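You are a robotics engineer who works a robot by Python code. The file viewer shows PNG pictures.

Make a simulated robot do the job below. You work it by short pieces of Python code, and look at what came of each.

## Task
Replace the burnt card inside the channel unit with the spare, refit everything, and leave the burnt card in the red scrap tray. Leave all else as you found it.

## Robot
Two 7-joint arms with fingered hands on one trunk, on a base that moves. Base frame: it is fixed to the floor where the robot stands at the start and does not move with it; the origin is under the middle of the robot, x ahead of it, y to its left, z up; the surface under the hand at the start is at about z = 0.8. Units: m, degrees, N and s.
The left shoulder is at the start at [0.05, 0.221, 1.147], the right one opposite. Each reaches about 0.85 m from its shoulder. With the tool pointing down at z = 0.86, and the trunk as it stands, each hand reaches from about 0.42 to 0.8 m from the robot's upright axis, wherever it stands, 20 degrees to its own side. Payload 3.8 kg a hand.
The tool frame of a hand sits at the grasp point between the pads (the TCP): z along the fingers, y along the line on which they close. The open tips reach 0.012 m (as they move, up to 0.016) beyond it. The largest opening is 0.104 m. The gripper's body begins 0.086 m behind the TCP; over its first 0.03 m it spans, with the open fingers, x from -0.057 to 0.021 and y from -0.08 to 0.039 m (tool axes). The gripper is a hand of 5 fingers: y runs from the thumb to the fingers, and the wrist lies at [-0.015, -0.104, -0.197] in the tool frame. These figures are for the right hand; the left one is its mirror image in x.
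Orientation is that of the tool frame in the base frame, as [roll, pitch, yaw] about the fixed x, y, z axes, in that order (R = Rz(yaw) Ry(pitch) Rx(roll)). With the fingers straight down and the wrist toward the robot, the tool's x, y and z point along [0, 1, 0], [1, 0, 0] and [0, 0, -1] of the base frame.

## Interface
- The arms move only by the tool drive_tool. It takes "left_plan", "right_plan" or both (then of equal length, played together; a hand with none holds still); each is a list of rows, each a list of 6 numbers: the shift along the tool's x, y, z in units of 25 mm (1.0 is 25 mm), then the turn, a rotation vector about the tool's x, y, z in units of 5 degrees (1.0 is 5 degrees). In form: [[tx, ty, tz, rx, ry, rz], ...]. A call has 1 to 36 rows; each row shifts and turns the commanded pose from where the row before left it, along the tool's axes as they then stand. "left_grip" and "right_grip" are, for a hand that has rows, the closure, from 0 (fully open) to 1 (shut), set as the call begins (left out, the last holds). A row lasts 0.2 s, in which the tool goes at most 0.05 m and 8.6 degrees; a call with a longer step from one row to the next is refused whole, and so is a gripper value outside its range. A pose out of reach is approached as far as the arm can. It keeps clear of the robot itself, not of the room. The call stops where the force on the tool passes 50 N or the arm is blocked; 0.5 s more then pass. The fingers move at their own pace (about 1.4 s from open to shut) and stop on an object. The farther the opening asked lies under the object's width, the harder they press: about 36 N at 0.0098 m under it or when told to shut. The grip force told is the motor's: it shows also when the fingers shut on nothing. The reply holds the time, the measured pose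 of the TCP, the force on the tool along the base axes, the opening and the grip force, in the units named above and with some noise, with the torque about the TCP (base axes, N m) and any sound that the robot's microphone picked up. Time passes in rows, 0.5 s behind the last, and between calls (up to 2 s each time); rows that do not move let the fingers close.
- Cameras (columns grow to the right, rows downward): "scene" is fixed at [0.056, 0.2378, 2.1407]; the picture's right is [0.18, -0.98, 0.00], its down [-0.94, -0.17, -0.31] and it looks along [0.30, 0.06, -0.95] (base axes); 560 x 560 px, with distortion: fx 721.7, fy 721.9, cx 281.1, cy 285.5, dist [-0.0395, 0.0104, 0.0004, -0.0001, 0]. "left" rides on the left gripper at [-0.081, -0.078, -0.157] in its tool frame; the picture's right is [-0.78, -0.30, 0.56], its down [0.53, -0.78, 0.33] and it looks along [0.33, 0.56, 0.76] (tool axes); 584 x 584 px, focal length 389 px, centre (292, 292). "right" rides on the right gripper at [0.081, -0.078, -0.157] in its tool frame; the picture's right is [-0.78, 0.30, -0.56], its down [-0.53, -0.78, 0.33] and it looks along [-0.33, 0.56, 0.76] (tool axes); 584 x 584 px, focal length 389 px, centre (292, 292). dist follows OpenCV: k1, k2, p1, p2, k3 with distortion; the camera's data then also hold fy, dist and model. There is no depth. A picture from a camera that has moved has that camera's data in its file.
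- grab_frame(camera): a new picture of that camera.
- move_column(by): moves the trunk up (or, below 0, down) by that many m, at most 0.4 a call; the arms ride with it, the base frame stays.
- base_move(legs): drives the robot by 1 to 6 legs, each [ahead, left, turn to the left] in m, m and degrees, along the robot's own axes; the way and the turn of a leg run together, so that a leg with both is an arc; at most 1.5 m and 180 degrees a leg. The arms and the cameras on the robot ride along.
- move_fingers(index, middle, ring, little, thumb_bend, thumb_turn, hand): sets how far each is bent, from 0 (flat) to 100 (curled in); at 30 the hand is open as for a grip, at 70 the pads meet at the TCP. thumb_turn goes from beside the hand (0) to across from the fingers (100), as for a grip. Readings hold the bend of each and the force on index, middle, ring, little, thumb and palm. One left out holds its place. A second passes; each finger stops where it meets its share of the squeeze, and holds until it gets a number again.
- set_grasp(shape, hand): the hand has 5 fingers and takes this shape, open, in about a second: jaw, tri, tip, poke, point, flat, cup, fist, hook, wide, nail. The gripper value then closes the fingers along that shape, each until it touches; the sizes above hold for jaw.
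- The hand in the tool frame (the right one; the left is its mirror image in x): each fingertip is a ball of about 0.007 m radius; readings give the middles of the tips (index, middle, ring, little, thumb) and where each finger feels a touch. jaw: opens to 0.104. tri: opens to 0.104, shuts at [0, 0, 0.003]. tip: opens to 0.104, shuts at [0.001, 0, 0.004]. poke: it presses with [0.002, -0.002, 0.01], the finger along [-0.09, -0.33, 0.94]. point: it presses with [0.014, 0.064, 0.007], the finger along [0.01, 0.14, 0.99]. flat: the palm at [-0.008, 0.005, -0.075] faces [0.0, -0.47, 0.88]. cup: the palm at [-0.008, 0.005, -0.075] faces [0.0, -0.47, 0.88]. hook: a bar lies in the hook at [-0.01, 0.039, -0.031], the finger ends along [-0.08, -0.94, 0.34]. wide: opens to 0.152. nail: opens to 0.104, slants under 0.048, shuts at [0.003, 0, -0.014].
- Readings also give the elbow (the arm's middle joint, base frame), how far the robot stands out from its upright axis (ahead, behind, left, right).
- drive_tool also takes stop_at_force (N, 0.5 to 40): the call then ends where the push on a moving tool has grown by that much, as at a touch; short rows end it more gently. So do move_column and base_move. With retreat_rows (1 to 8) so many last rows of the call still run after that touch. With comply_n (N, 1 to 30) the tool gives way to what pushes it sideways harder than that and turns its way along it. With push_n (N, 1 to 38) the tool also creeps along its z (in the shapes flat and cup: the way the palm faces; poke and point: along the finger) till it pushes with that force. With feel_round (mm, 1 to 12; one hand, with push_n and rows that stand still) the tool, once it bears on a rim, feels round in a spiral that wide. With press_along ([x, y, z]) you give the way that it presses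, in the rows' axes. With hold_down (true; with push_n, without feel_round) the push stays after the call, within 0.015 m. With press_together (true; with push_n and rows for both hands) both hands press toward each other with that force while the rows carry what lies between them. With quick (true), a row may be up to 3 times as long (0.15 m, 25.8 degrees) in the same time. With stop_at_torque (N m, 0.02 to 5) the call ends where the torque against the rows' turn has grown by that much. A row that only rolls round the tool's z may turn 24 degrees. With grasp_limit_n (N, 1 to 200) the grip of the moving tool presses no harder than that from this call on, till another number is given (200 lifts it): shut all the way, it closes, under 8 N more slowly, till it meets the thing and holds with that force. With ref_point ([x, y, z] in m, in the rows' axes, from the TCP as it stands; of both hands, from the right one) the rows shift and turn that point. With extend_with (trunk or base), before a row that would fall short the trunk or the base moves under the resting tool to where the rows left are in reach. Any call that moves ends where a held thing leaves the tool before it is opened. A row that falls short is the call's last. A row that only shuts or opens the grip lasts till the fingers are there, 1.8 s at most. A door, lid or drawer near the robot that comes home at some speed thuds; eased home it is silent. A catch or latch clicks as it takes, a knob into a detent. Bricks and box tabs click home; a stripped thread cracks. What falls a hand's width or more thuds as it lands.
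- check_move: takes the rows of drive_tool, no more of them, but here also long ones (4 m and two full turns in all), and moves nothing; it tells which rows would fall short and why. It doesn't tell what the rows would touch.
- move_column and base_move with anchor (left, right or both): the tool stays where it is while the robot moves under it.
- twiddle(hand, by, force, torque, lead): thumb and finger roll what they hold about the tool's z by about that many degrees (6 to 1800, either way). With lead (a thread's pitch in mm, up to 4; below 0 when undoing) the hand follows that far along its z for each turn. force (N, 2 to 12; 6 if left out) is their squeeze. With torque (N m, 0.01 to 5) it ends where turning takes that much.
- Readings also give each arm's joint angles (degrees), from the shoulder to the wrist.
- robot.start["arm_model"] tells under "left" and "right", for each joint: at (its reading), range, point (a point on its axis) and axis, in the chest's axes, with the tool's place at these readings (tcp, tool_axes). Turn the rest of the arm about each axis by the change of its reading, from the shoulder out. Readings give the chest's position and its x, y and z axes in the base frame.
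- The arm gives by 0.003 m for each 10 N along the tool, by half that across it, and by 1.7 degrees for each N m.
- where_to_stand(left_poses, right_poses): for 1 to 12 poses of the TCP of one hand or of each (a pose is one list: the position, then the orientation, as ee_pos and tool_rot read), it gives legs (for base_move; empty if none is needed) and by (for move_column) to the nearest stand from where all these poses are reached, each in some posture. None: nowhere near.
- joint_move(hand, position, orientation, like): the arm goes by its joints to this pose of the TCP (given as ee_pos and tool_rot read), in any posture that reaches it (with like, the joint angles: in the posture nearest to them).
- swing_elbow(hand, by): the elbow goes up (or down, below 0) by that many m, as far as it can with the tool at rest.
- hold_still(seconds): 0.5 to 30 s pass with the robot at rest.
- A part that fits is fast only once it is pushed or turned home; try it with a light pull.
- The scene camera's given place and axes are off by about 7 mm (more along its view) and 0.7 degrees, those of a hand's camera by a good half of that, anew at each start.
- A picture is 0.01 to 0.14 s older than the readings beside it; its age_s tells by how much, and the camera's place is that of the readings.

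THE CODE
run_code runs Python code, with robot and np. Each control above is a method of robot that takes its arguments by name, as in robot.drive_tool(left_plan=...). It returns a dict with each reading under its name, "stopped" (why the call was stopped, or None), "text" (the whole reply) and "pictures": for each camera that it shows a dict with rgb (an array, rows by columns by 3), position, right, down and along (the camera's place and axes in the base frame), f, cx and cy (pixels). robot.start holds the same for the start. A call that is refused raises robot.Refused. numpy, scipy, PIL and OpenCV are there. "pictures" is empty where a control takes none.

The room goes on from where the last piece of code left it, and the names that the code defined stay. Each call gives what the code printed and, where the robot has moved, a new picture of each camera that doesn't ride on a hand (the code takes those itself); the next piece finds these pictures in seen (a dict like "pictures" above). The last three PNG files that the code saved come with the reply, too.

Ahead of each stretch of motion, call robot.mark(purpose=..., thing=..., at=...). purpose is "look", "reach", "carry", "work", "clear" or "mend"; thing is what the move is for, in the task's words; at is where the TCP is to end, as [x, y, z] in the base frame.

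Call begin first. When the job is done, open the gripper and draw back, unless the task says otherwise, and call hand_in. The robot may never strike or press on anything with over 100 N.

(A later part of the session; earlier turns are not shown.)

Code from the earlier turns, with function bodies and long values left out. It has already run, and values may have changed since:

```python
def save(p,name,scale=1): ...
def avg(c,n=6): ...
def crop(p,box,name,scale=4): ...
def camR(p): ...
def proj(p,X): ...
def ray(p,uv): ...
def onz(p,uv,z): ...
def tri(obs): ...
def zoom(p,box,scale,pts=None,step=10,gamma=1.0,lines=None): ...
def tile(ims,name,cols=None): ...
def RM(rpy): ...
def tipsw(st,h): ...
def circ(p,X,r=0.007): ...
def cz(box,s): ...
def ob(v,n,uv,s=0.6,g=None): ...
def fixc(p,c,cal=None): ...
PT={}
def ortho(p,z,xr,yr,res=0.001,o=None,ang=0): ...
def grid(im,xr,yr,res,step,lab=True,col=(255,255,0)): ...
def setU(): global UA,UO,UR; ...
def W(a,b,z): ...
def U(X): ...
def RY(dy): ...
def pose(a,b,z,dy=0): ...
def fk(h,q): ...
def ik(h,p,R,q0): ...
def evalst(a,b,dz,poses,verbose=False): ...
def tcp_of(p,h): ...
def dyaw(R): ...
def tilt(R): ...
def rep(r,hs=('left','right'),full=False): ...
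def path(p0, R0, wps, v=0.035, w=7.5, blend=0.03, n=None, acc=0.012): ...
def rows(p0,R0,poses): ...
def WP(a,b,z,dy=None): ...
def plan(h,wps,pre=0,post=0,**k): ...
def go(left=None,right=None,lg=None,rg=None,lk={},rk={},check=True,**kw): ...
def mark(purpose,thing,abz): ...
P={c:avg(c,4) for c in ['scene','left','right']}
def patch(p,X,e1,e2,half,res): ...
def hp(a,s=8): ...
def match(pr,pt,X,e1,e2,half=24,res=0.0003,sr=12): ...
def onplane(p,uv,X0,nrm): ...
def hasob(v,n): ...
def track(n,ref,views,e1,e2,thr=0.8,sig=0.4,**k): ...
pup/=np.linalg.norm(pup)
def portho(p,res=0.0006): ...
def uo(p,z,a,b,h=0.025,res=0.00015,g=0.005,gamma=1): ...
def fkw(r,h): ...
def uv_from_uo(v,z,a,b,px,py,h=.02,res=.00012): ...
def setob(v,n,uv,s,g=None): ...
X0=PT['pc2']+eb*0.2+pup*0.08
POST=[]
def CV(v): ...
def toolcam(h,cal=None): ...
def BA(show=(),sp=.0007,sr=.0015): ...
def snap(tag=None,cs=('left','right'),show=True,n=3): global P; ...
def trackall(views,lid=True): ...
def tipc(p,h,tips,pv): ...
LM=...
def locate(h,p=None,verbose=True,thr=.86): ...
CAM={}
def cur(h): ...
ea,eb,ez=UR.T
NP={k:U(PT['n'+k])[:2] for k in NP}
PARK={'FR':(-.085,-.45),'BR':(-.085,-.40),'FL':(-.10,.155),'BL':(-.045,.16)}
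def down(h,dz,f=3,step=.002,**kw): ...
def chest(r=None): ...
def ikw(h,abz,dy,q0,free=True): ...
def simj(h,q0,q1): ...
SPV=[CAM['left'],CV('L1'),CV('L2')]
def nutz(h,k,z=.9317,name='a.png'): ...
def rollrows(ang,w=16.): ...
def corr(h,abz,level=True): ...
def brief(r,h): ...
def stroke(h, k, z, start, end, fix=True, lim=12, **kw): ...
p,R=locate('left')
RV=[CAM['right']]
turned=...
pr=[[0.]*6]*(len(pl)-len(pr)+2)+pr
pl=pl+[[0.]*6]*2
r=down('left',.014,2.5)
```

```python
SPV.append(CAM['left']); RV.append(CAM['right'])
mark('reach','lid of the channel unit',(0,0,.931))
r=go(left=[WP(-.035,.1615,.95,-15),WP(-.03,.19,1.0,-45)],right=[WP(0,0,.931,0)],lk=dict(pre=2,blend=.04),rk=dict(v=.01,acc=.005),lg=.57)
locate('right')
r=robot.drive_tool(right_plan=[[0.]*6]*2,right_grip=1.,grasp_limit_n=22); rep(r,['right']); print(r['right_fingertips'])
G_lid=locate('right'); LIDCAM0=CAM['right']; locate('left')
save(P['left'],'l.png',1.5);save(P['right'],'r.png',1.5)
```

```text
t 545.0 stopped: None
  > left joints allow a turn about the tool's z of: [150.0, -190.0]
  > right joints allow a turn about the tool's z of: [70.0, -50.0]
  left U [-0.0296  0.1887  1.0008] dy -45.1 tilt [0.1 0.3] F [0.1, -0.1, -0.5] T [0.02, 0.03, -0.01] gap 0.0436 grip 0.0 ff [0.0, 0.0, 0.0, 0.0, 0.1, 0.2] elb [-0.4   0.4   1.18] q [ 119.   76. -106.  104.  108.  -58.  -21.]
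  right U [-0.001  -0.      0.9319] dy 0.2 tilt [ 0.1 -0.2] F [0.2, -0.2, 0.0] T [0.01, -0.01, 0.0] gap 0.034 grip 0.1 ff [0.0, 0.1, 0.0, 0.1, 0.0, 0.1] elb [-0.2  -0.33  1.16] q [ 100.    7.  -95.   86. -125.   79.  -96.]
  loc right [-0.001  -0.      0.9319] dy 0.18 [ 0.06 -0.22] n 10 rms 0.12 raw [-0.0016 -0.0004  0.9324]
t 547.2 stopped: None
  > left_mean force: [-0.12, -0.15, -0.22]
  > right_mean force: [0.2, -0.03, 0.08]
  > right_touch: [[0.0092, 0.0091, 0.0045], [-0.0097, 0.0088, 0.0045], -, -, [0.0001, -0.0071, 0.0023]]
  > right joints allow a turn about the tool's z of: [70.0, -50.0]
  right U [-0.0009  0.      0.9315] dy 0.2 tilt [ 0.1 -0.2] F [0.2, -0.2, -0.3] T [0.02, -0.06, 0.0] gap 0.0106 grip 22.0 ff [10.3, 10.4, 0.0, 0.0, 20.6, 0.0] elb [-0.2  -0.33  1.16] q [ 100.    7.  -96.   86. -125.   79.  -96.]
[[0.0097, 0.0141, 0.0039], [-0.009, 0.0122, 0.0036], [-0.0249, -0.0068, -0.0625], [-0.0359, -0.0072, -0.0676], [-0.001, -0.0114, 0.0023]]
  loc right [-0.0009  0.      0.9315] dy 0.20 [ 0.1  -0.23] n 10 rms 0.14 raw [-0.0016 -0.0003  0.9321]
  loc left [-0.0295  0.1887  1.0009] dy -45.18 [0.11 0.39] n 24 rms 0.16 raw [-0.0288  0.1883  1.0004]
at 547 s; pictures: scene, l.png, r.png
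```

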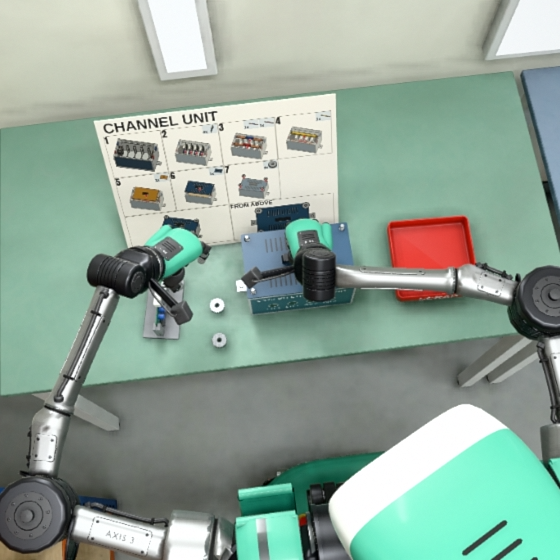

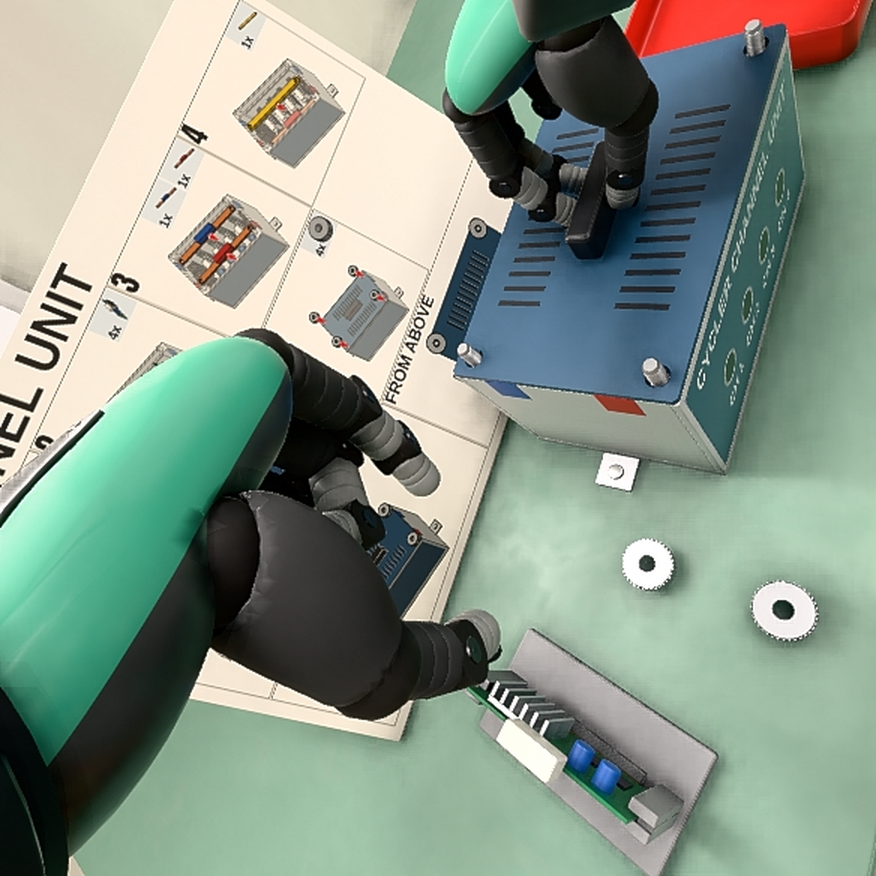

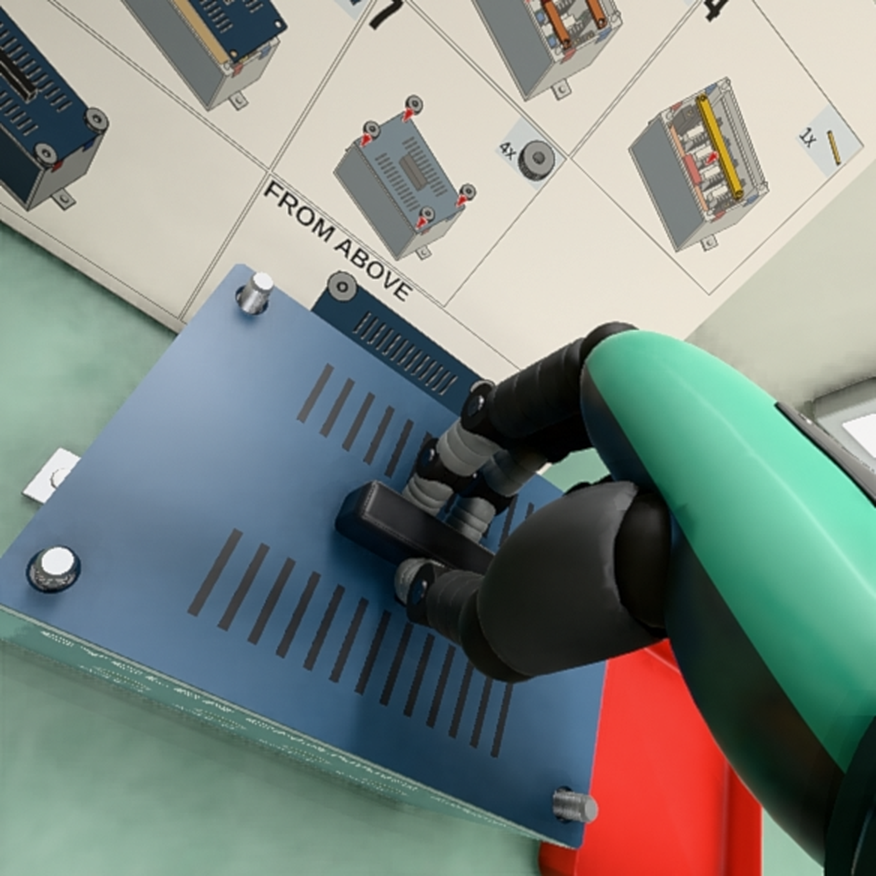

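```python
LID_ON=False
mark('carry','lid of the channel unit',(.175,-.27,.819))
r=robot.drive_tool(right_plan=[[0,0,-.004/.025,0,0,0]]*7,stop_at_force=12); rep(r,['right']); print(r['right_fingertips'])
locate('right'); locate('left')
save(P['left'],'l.png',1.5);save(P['right'],'r.png',1.5)
```

```text
t 549.0 stopped: None
  > right_touch: [[0.0092, 0.0091, 0.0034], [-0.01, 0.0094, 0.0036], -, -, [0.0006, -0.0067, 0.001]]
  > right joints allow a turn about the tool's z of: [70.0, -50.0]
  right U [0.0008 0.     0.9587] dy 0.2 tilt [ 0.  -0.3] F [-0.3, 0.0, -2.8] T [0.01, 0.03, 0.0] gap 0.0106 grip 21.5 ff [10.4, 10.0, 0.1, 0.0, 20.3, 0.1] elb [-0.2  -0.33  1.17] q [ 102.    7.  -94.   86. -122.   81.  -98.]
[[0.0097, 0.0141, 0.0039], [-0.009, 0.0122, 0.0036], [-0.025, -0.0048, -0.0656], [-0.0372, -0.0064, -0.0703], [-0.001, -0.0114, 0.0023]]
  loc right [0.0008 0.     0.9587] dy 0.19 [ 0.01 -0.27] n 4 rms 0.07 raw [ 0.0008 -0.0011  0.9583]
  loc left [-0.03    0.1889  1.001 ] dy -45.17 [0.13 0.39] n 16 rms 0.19 raw [-0.0292  0.1886  1.0007]
at 549 s; pictures: scene, l.png, r.png
```

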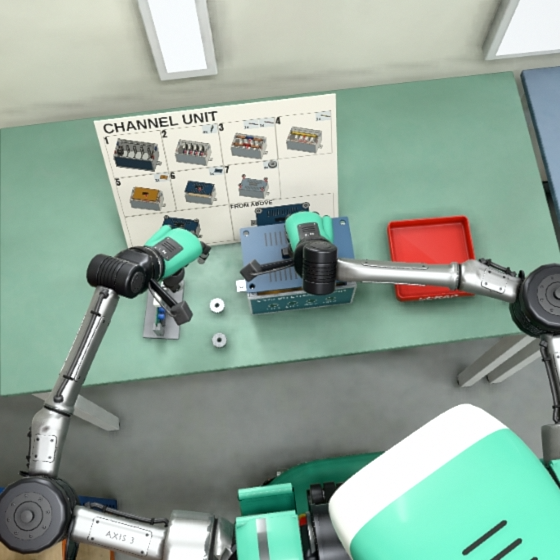

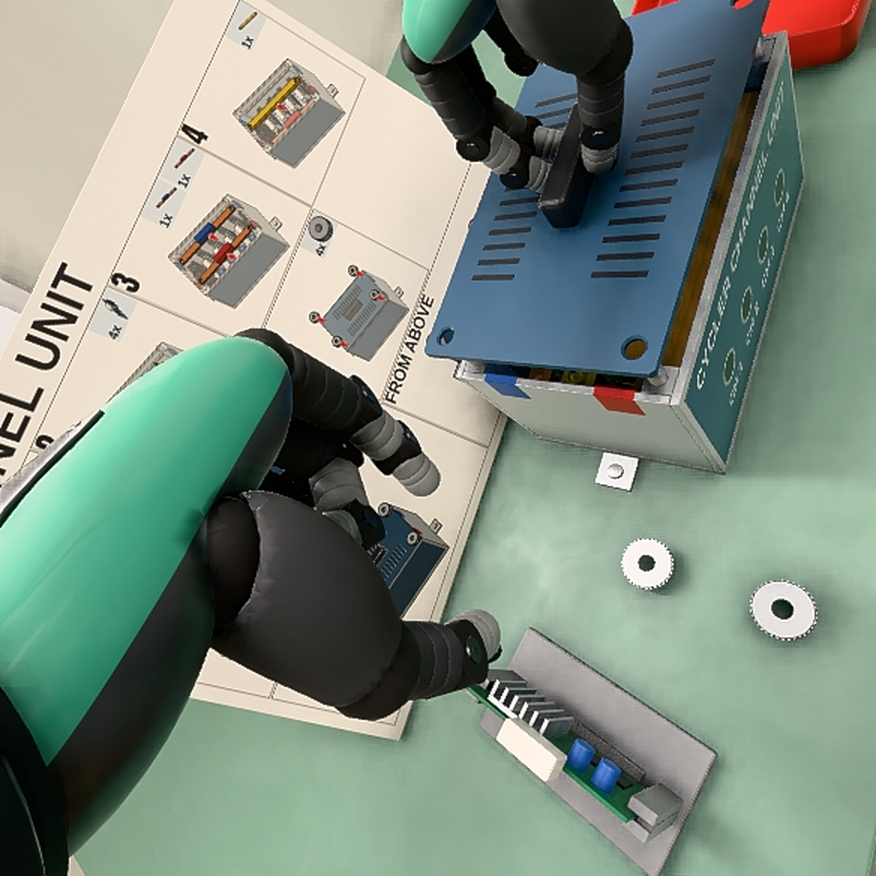

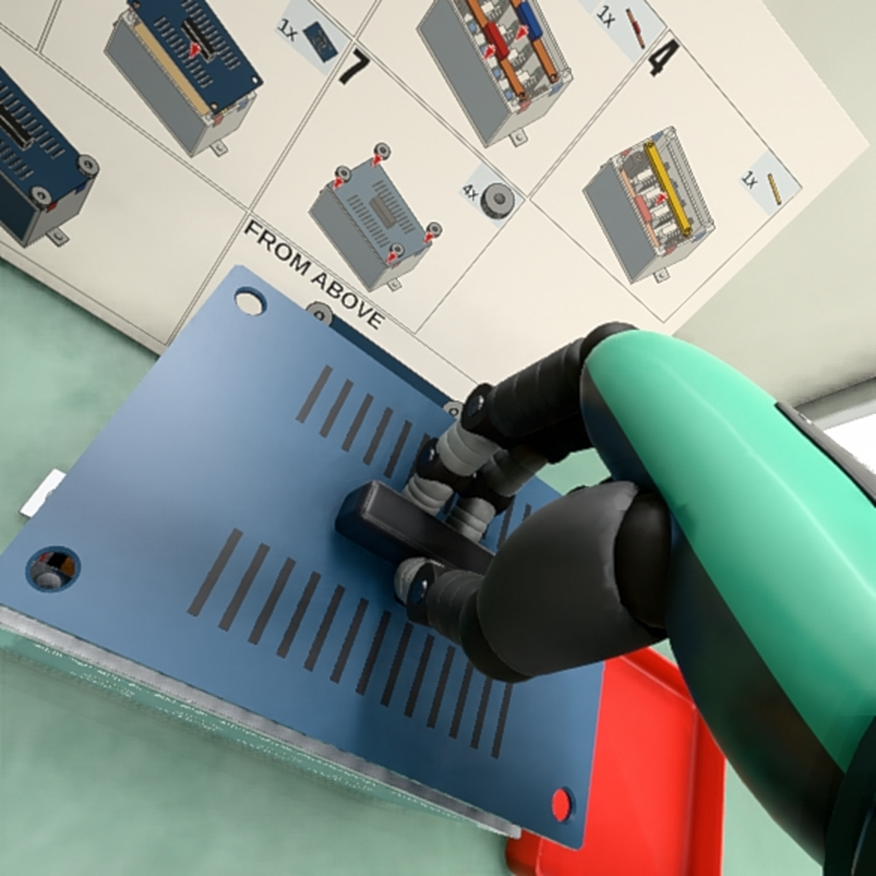

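```python
PARK['lid']=(.175,-.27)
r=go(right=[WP(0,-.02,.968,0),WP(.02,-.245,.955,0),WP(*PARK['lid'],.895,0),WP(*PARK['lid'],.826,0)],rk=dict(blend=[.01,.06,.03],v=.035))
r=down('right',.014,3.5)
locate('right'); locate('left'); P['scene']=avg('scene',6)
save(P['left'],'l.png',2);save(P['right'],'r.png',1.2); zoom(P['scene'],(225,205,375,325),8).save('a.png')
```

```text
t 553.5 stopped: None
  > right_touch: [[0.009, 0.0081, 0.0025], [-0.0088, 0.0077, 0.0045], -, -, [0.0, -0.0074, 0.0035]]
  > right joints allow a turn about the tool's z of: [50.0, -20.0]
  right U [ 0.1718 -0.2714  0.8266] dy -0.3 tilt [-0.   0.3] F [-0.1, 0.2, -2.3] T [0.0, 0.0, 0.02] gap 0.0098 grip 22.0 ff [10.1, 9.7, 0.0, 0.1, 19.9, 0.0] elb [-0.22 -0.42  1.1 ] q [  88.   26.  -95.   56. -117.   47. -136.]
t 555.1 stopped: stopped in row 6 (right hand): the force on the tool changed by as much as was asked; the commanded pose now lies on the row's line, as far along as the tool got
  > right_touch: [[0.0093, 0.0076, 0.0026], [-0.0072, 0.0081, 0.0026], -, -, [-0.0001, -0.0084, 0.0029]]
  > right joints allow a turn about the tool's z of: [50.0, -20.0]
  > stopped in row 6 (right hand): the force on the tool changed by as much as was asked; the commanded pose now lies on the row's line, as far along as the tool got
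  right U [ 0.1707 -0.2703  0.8199] dy -0.3 tilt [-0.   0.2] F [0.3, 0.2, -1.2] T [-0.01, 0.02, 0.01] gap 0.0102 grip 21.7 ff [10.3, 10.5, 0.0, 0.0, 20.9, 0.1] elb [-0.22 -0.42  1.1 ] q [  87.   26.  -95.   55. -117.   46. -136.]
  loc right [ 0.1707 -0.2703  0.8199] dy -0.26 [-0.05  0.19] n 0 rms 0.00 raw [ 0.1707 -0.2703  0.8199]
  loc left [-0.03    0.1888  1.0009] dy -45.17 [0.1  0.41] n 18 rms 0.17 raw [-0.0293  0.1884  1.0007]
at 555 s; pictures: scene, l.png, r.png, a.png
```

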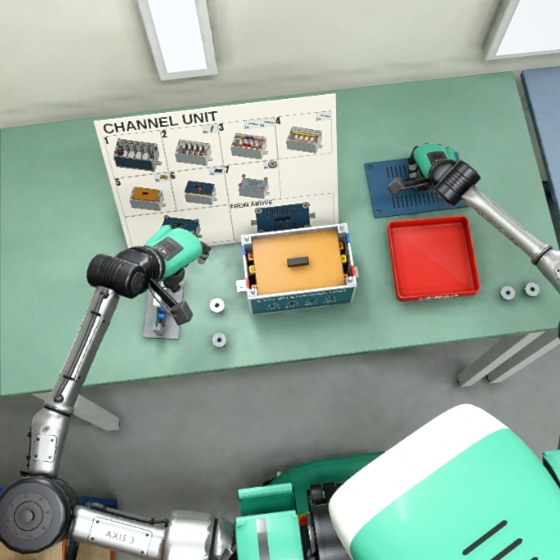

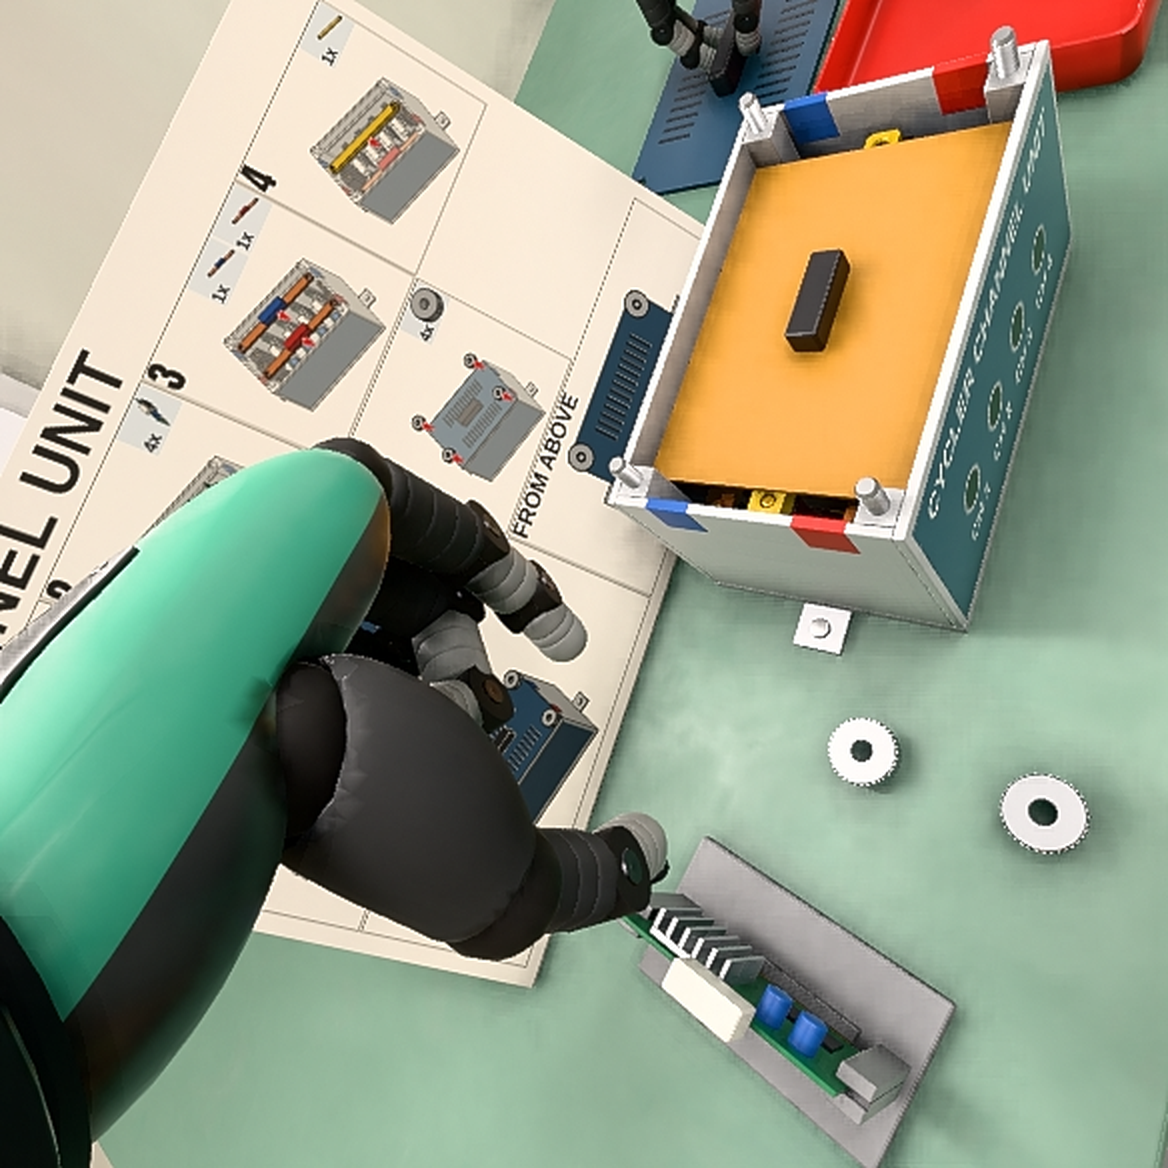

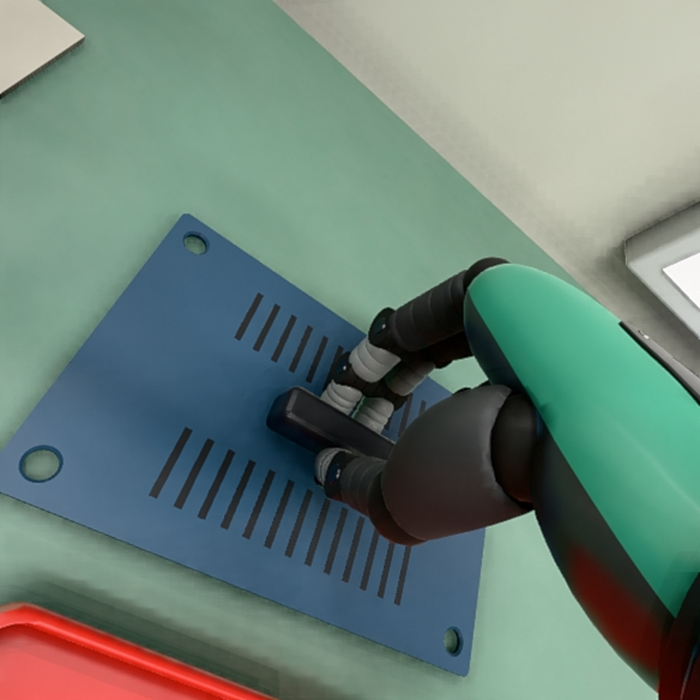

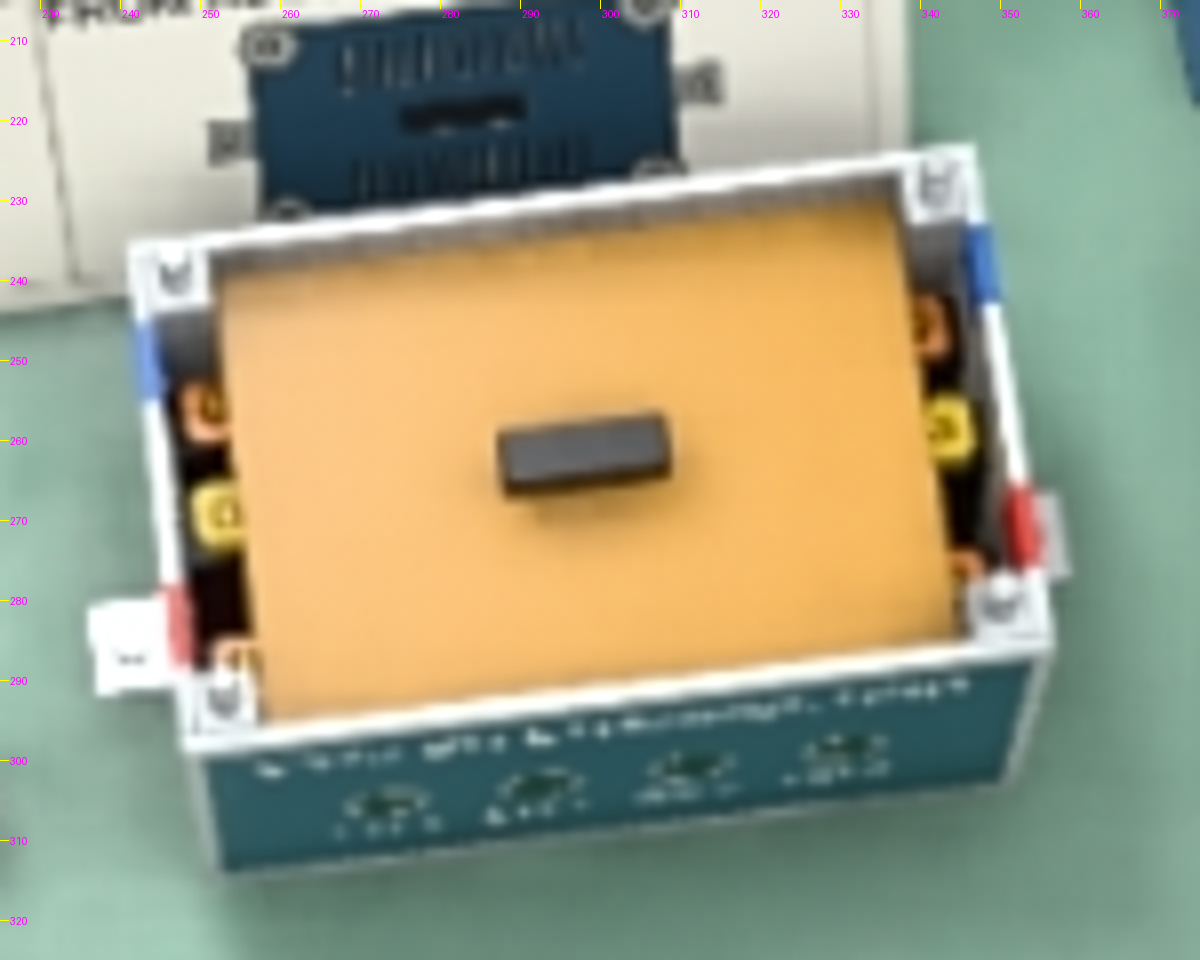

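```python
LIDPARK=cur('right'); SC=fixc(P['scene'],'scene'); SHEET0=(CAM['left'],SC)
zoom(P['left'],(380,110,440,190),10,gamma=.6).save('a.png')
sa=cz((225,205),8)
for a,b in [((499,432),(785/2,335/2)),((666,414),(812/2,252/2)),((670,456),(838/2,250/2)),((502,474),(815/2,337/2))]:
    X,e=tri([(SC,sa(*a)),(CAM['left'],b)]); print(U(X),e)
for a,b in [((216,275),(654/2,465/2*2)),((893,203),(757/2,168/2))]:
    X,e=tri([(SC,sa(*a)),(CAM['left'],b)]); print('sheet',U(X),e)
tile([uo(c,z,0,0,h=(.07,.11),res=.0003,g=.01,gamma=.8) for z in (.897,.908) for c in SHEET0],'b.png',2)
```

```text
[0.0061 0.019  0.9103] [array([0., 0.]), array([-0.1,  0. ])]
[ 0.0061 -0.0194  0.9101] [array([-0. , -0.1]), array([ 0.3, -0. ])]
[-0.0045 -0.0191  0.91  ] [array([0. , 0.1]), array([-0.2,  0. ])]
[-0.0046  0.0191  0.9083] [array([0.3, 0.6]), array([-1.7,  0.2])]
sheet [-0.2164  0.1001  1.4283] [array([-17.2,  57.7]), array([76.1, 79.6])]
sheet [ 0.0558 -0.0798  0.8982] [array([-0.1, -0.1]), array([ 0.3, -0.1])]
at 555 s; pictures: a.png, b.png
```

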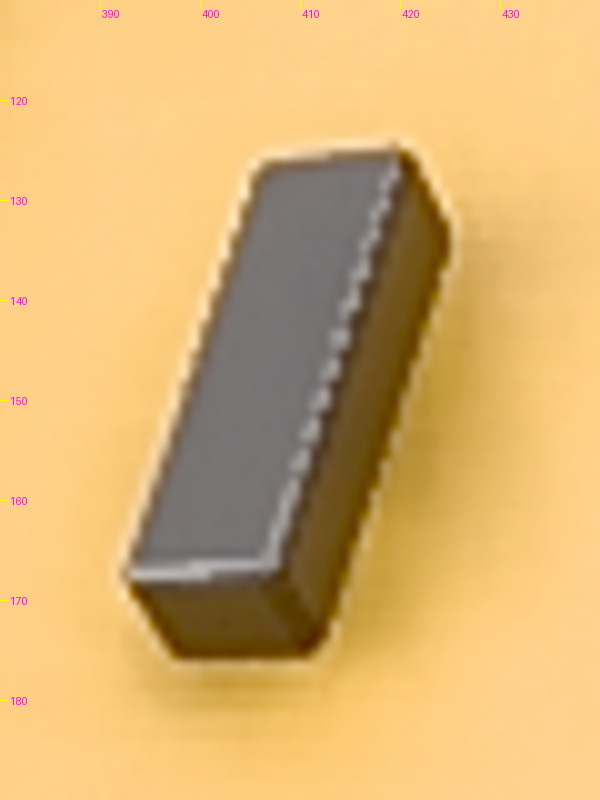

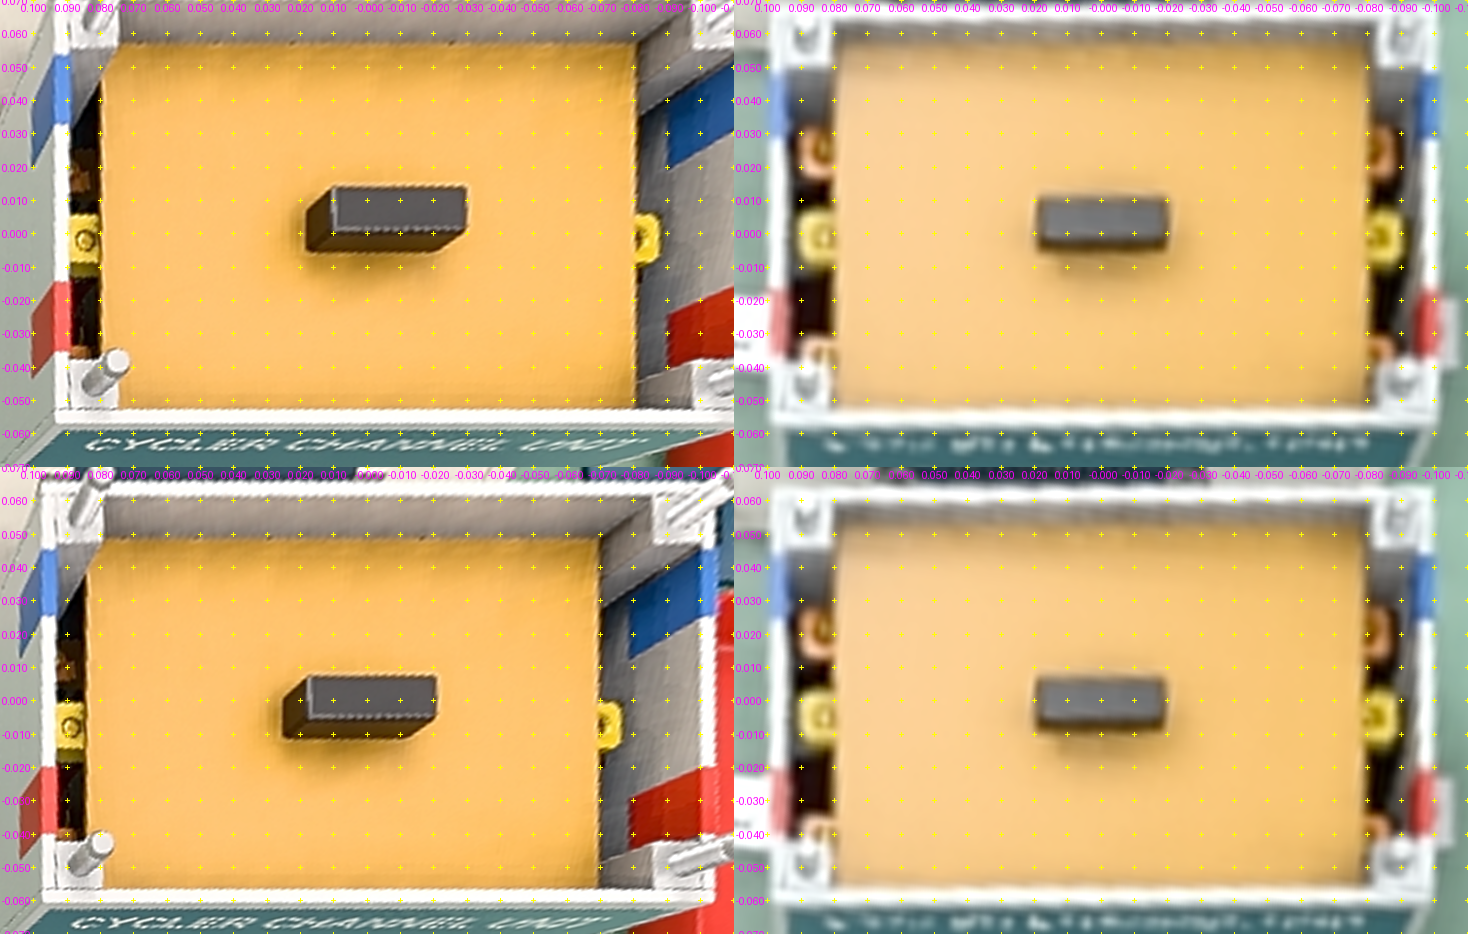

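```python
mark('reach','orange sheet inside the channel unit',(0,0,.9105))
r=robot.set_grasp(shape='tri',hand='left')
r=go(left=[WP(0,.02,.99,-3),WP(0,0,.945,0)],right=[WP(.171,-.27,.89,0),WP(.0,-.205,.99,38)],lk=dict(blend=.03),rk=dict(pre=2,blend=.04),lg=.7,rg=.7)
print(r['left_fingertips'])
locate('right'); locate('left')
save(P['left'],'l.png',1.5);save(P['right'],'r.png',1.5)
tile([uo(CAM[h],z,0,0,h=(.03,.05),res=.00014,g=.005,gamma=.8) for z in (.898,.910) for h in ('left','right')],'b.png',2)
```

```text
t 560.3 stopped: None
  > left joints allow a turn about the tool's z of: [200.0, -130.0]
  > right joints allow a turn about the tool's z of: [190.0, 0.0]
  left U [0.0015 0.0004 0.9457] dy -0.2 tilt [-0.1  0.1] F [-0.6, -0.4, -0.5] T [0.01, 0.0, 0.02] gap 0.0318 grip 0.0 ff [0.0, 0.1, 0.0, 0.0, 0.0, 0.0] elb [-0.27  0.3   1.21] q [ 115.   42. -110.  110.   62.  -65.   77.]
  right U [ 0.0019 -0.2052  0.9903] dy 38.2 tilt [ 0.3 -0.1] F [0.2, 0.0, 0.4] T [-0.01, 0.03, 0.01] gap 0.0312 grip 0.1 ff [0.0, 0.0, 0.0, 0.0, 0.0, 0.0] elb [-0.28 -0.53  1.16] q [ 100.   51.  -87.  105.  -99.   59. -161.]
[[-0.0078, 0.0216, 0.0041], [0.0081, 0.0233, 0.0038], [0.0244, -0.0073, -0.0548], [0.0372, -0.0076, -0.0625], [0.0003, -0.0248, 0.0027]]
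  loc right [ 0.0019 -0.2052  0.9903] dy 38.17 [ 0.27 -0.1 ] n 6 rms 0.18 raw [ 0.0023 -0.2053  0.9896]
  loc left [0.0015 0.0004 0.9457] dy -0.20 [-0.14  0.14] n 3 rms 0.05 raw [0.0018 0.0005 0.9458]
at 560 s; pictures: scene, l.png, r.png, b.png
```

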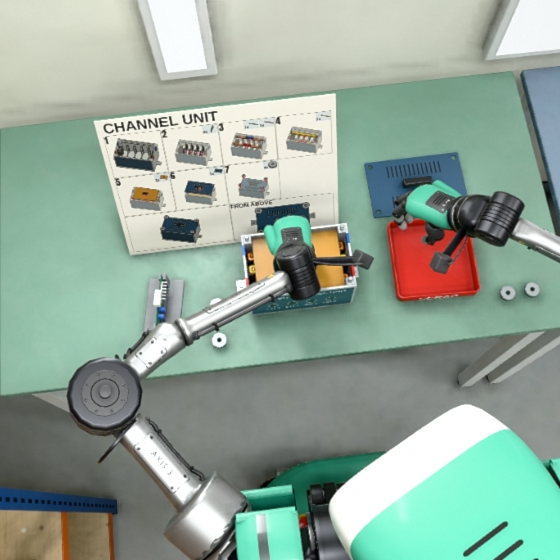

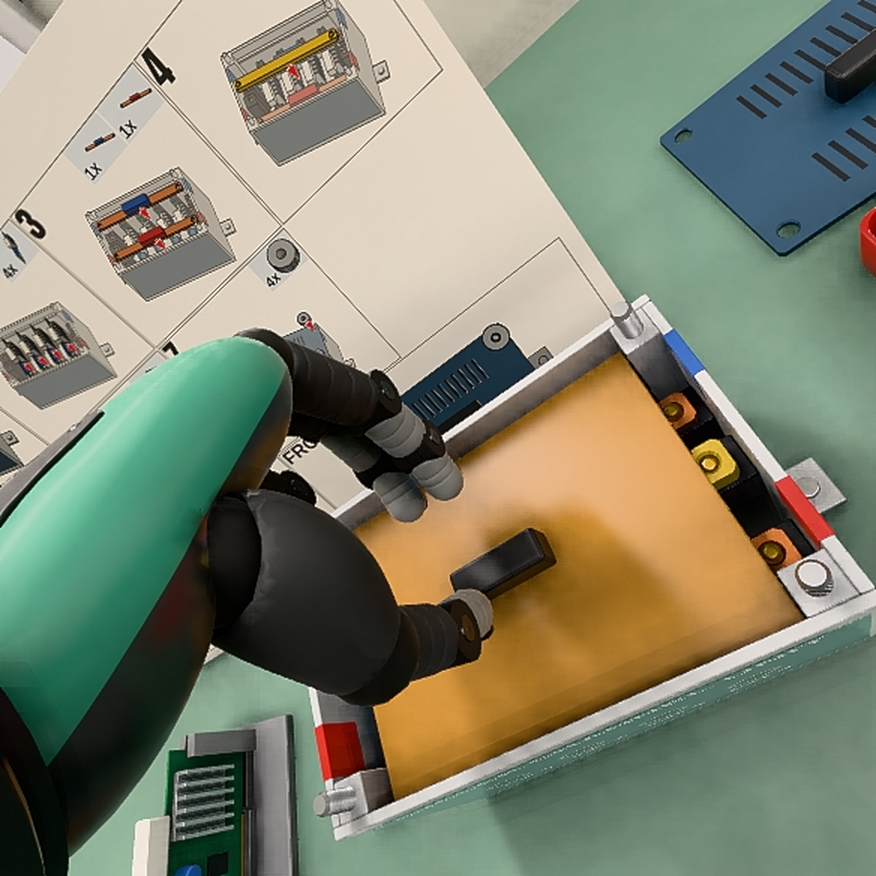

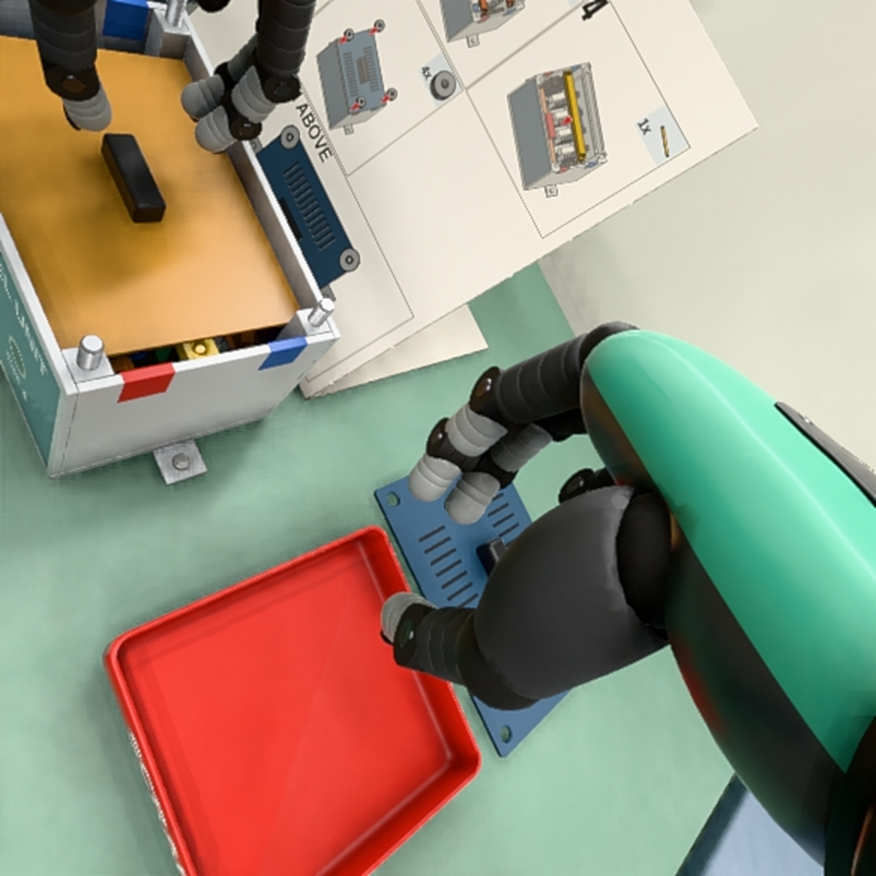

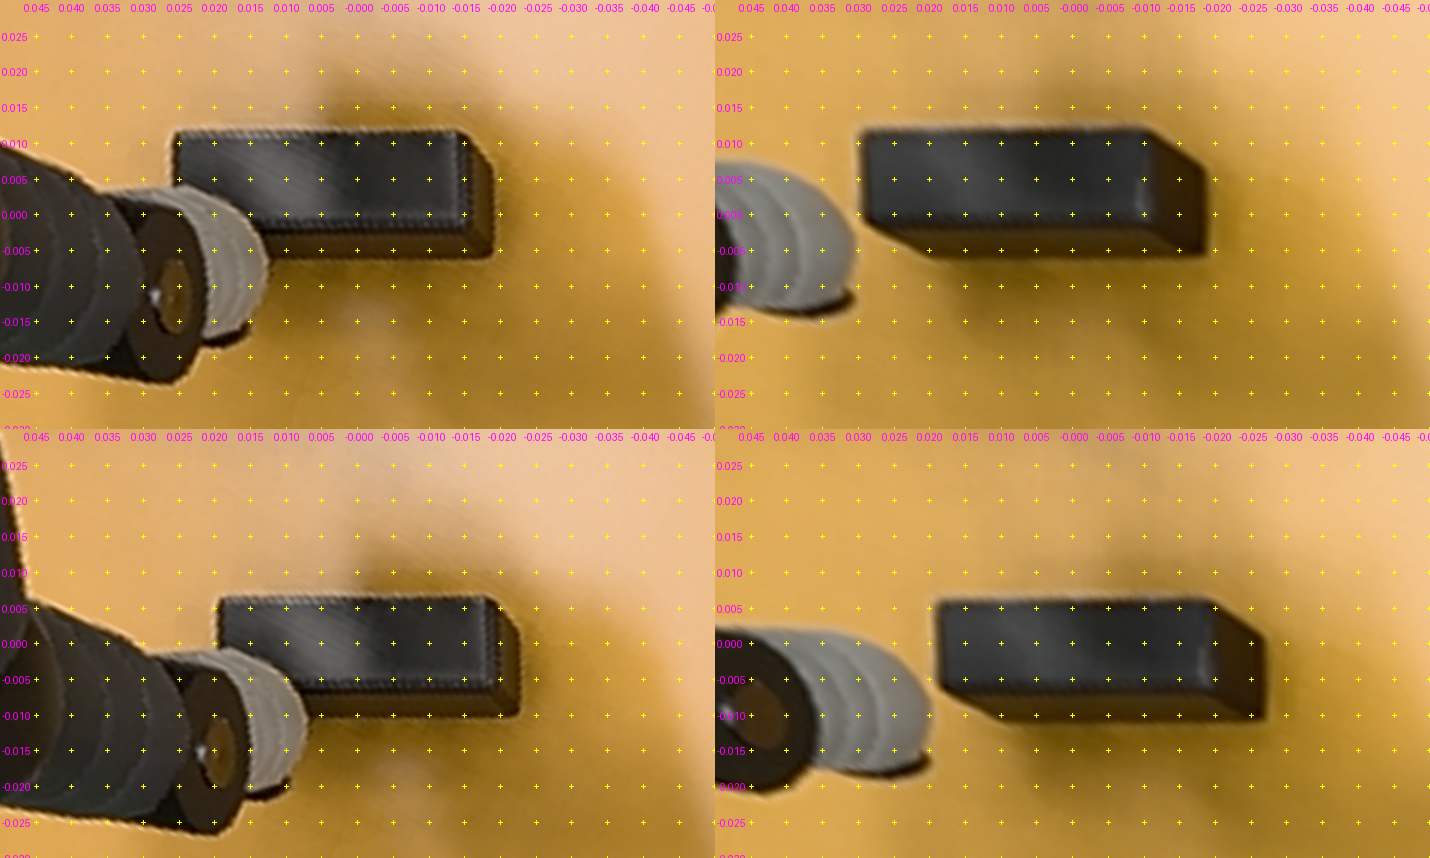

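```python
for n,(x,y) in {'q1':(490,517),'q2':(642,517),'q3':(566,535),'q4':(590,370),'q5':(734,484),'q6':(734,338),'q7':(568,482),'q8':(568,338),'q9':(402,482),'q10':(715,212),'q11':(470,560),'q12':(662,560),'q13':(402,338),'q14':(510,215),'q15':(235,550),'q16':(236,482)}.items():
    X=X0-(x-400)*.0006*eb-(y-350)*.0006*pup
    # put it on the refined poster plane
    PP=np.array([PT[m] for m,_ in POST]); c0=PP.mean(0); nn=np.linalg.svd(PP-c0)[2][2]; X=X-nn*((X-c0)@nn)
    best=None
    for v in ['R2','L2','R1','L1','L0']:
        ok=[w for w in ['R2','L2','R1','L1','L0'] if w!=v and match(CV(v),CV(w),X,eb,pup,half=22,res=.0005,sr=6)[1]>.88]
        if ok: best=v;break
    if best:
        m='p_'+n; PT[m]=X; setob(best,m,proj(CV(best),X)[0],.3); LM.append((m,best,eb,pup,.0005,22)); print(m,best,ok)
mark('reach','orange sheet inside the channel unit',(0,0,.9105))
r=go(left=[WP(0,0,.9103,0)],lk=dict(v=.01,acc=.005),stop_at_force=6)
locate('left')
r=robot.drive_tool(left_plan=[[0.]*6]*1,left_grip=1.,grasp_limit_n=16); rep(r,['left']); print(r['left_fingertips'])
G_sheet=locate('left'); SHCAM0=CAM['left']
mark('carry','orange sheet',(.085,.45,.8135))
r=robot.drive_tool(left_plan=[[0,0,-.004/.025,0,0,0]]*10,stop_at_force=8); rep(r,['left'])
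locate('left');locate('right')
save(P['left'],'l.png',1.5);save(P['right'],'r.png',1.5)
```

```text
p_q1 R2 ['R1', 'L0']
p_q2 R2 ['L2', 'R1', 'L0']
p_q3 R2 ['L1']
p_q5 L2 ['R1', 'L0']
p_q6 R2 ['L2', 'L0']
p_q7 R2 ['L2', 'R1', 'L0']
p_q8 R2 ['L2', 'R1', 'L0']
p_q9 R2 ['R1', 'L1']
p_q10 R2 ['L2', 'R1']
p_q13 R1 ['L0']
p_q14 L2 ['R1', 'L0']
t 562.2 stopped: None
  > left joints allow a turn about the tool's z of: [200.0, -130.0]
  left U [-0.0007 -0.0006  0.9107] dy 0.4 tilt [0.3 0.1] F [0.1, -0.3, 0.7] T [0.0, 0.02, -0.01] gap 0.0318 grip 0.0 ff [0.0, 0.0, 0.0, 0.0, 0.1, 0.1] elb [-0.26  0.29  1.2 ] q [ 112.   41. -113.  111.   57.  -63.   82.]
  loc left [-0.0007 -0.0006  0.9107] dy 0.41 [0.27 0.12] n 13 rms 0.16 raw [-0.0009 -0.0001  0.9102]
t 564.0 stopped: None
  > left_mean force: [0.27, -0.06, 0.06]
  > left_touch: [[-0.0082, 0.007, 0.0037], [0.0093, 0.0074, 0.003], -, -, [0.0005, -0.0071, 0.0031]]
  > right_mean force: [0.03, -0.17, -0.02]
  > left joints allow a turn about the tool's z of: [200.0, -130.0]
  left U [-0.0007 -0.0005  0.9101] dy 0.4 tilt [0.3 0.1] F [-0.6, -0.3, 0.1] T [0.01, -0.01, 0.01] gap 0.0107 grip 15.5 ff [7.6, 7.0, 0.1, 0.0, 14.6, 0.1] elb [-0.26  0.29  1.2 ] q [ 112.   41. -113.  111.   56.  -63.   82.]
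[[-0.0093, 0.0119, 0.0044], [0.0087, 0.0117, 0.0032], [0.0243, -0.0072, -0.0601], [0.036, -0.0087, -0.0658], [0.0001, -0.0123, 0.0029]]
  loc left [-0.0007 -0.0005  0.9101] dy 0.40 [0.3  0.13] n 13 rms 0.14 raw [-0.0007 -0.0001  0.9098]
t 566.5 stopped: None
  > left_touch: [[-0.008, 0.0068, 0.0035], [0.0096, 0.007, 0.0029], -, -, [-0.0003, -0.0074, 0.0026]]
  > left joints allow a turn about the tool's z of: [200.0, -130.0]
  left U [-0.0012 -0.0006  0.9502] dy 0.3 tilt [0.2 0. ] F [-0.6, -0.1, -1.5] T [0.03, -0.03, -0.01] gap 0.0107 grip 15.8 ff [7.6, 6.9, 0.0, 0.0, 14.7, 0.0] elb [-0.27  0.29  1.22] q [ 116.   42. -111.  112.   62.  -66.   78.]
  loc left [-0.0012 -0.0006  0.9502] dy 0.32 [0.17 0.01] n 9 rms 0.12 raw [-0.0008 -0.0004  0.9502]
  loc right [ 0.0021 -0.2052  0.9899] dy 38.13 [ 0.24 -0.06] n 14 rms 0.75 raw [ 0.0024 -0.2053  0.9895]
at 567 s; pictures: scene, l.png, r.png
```

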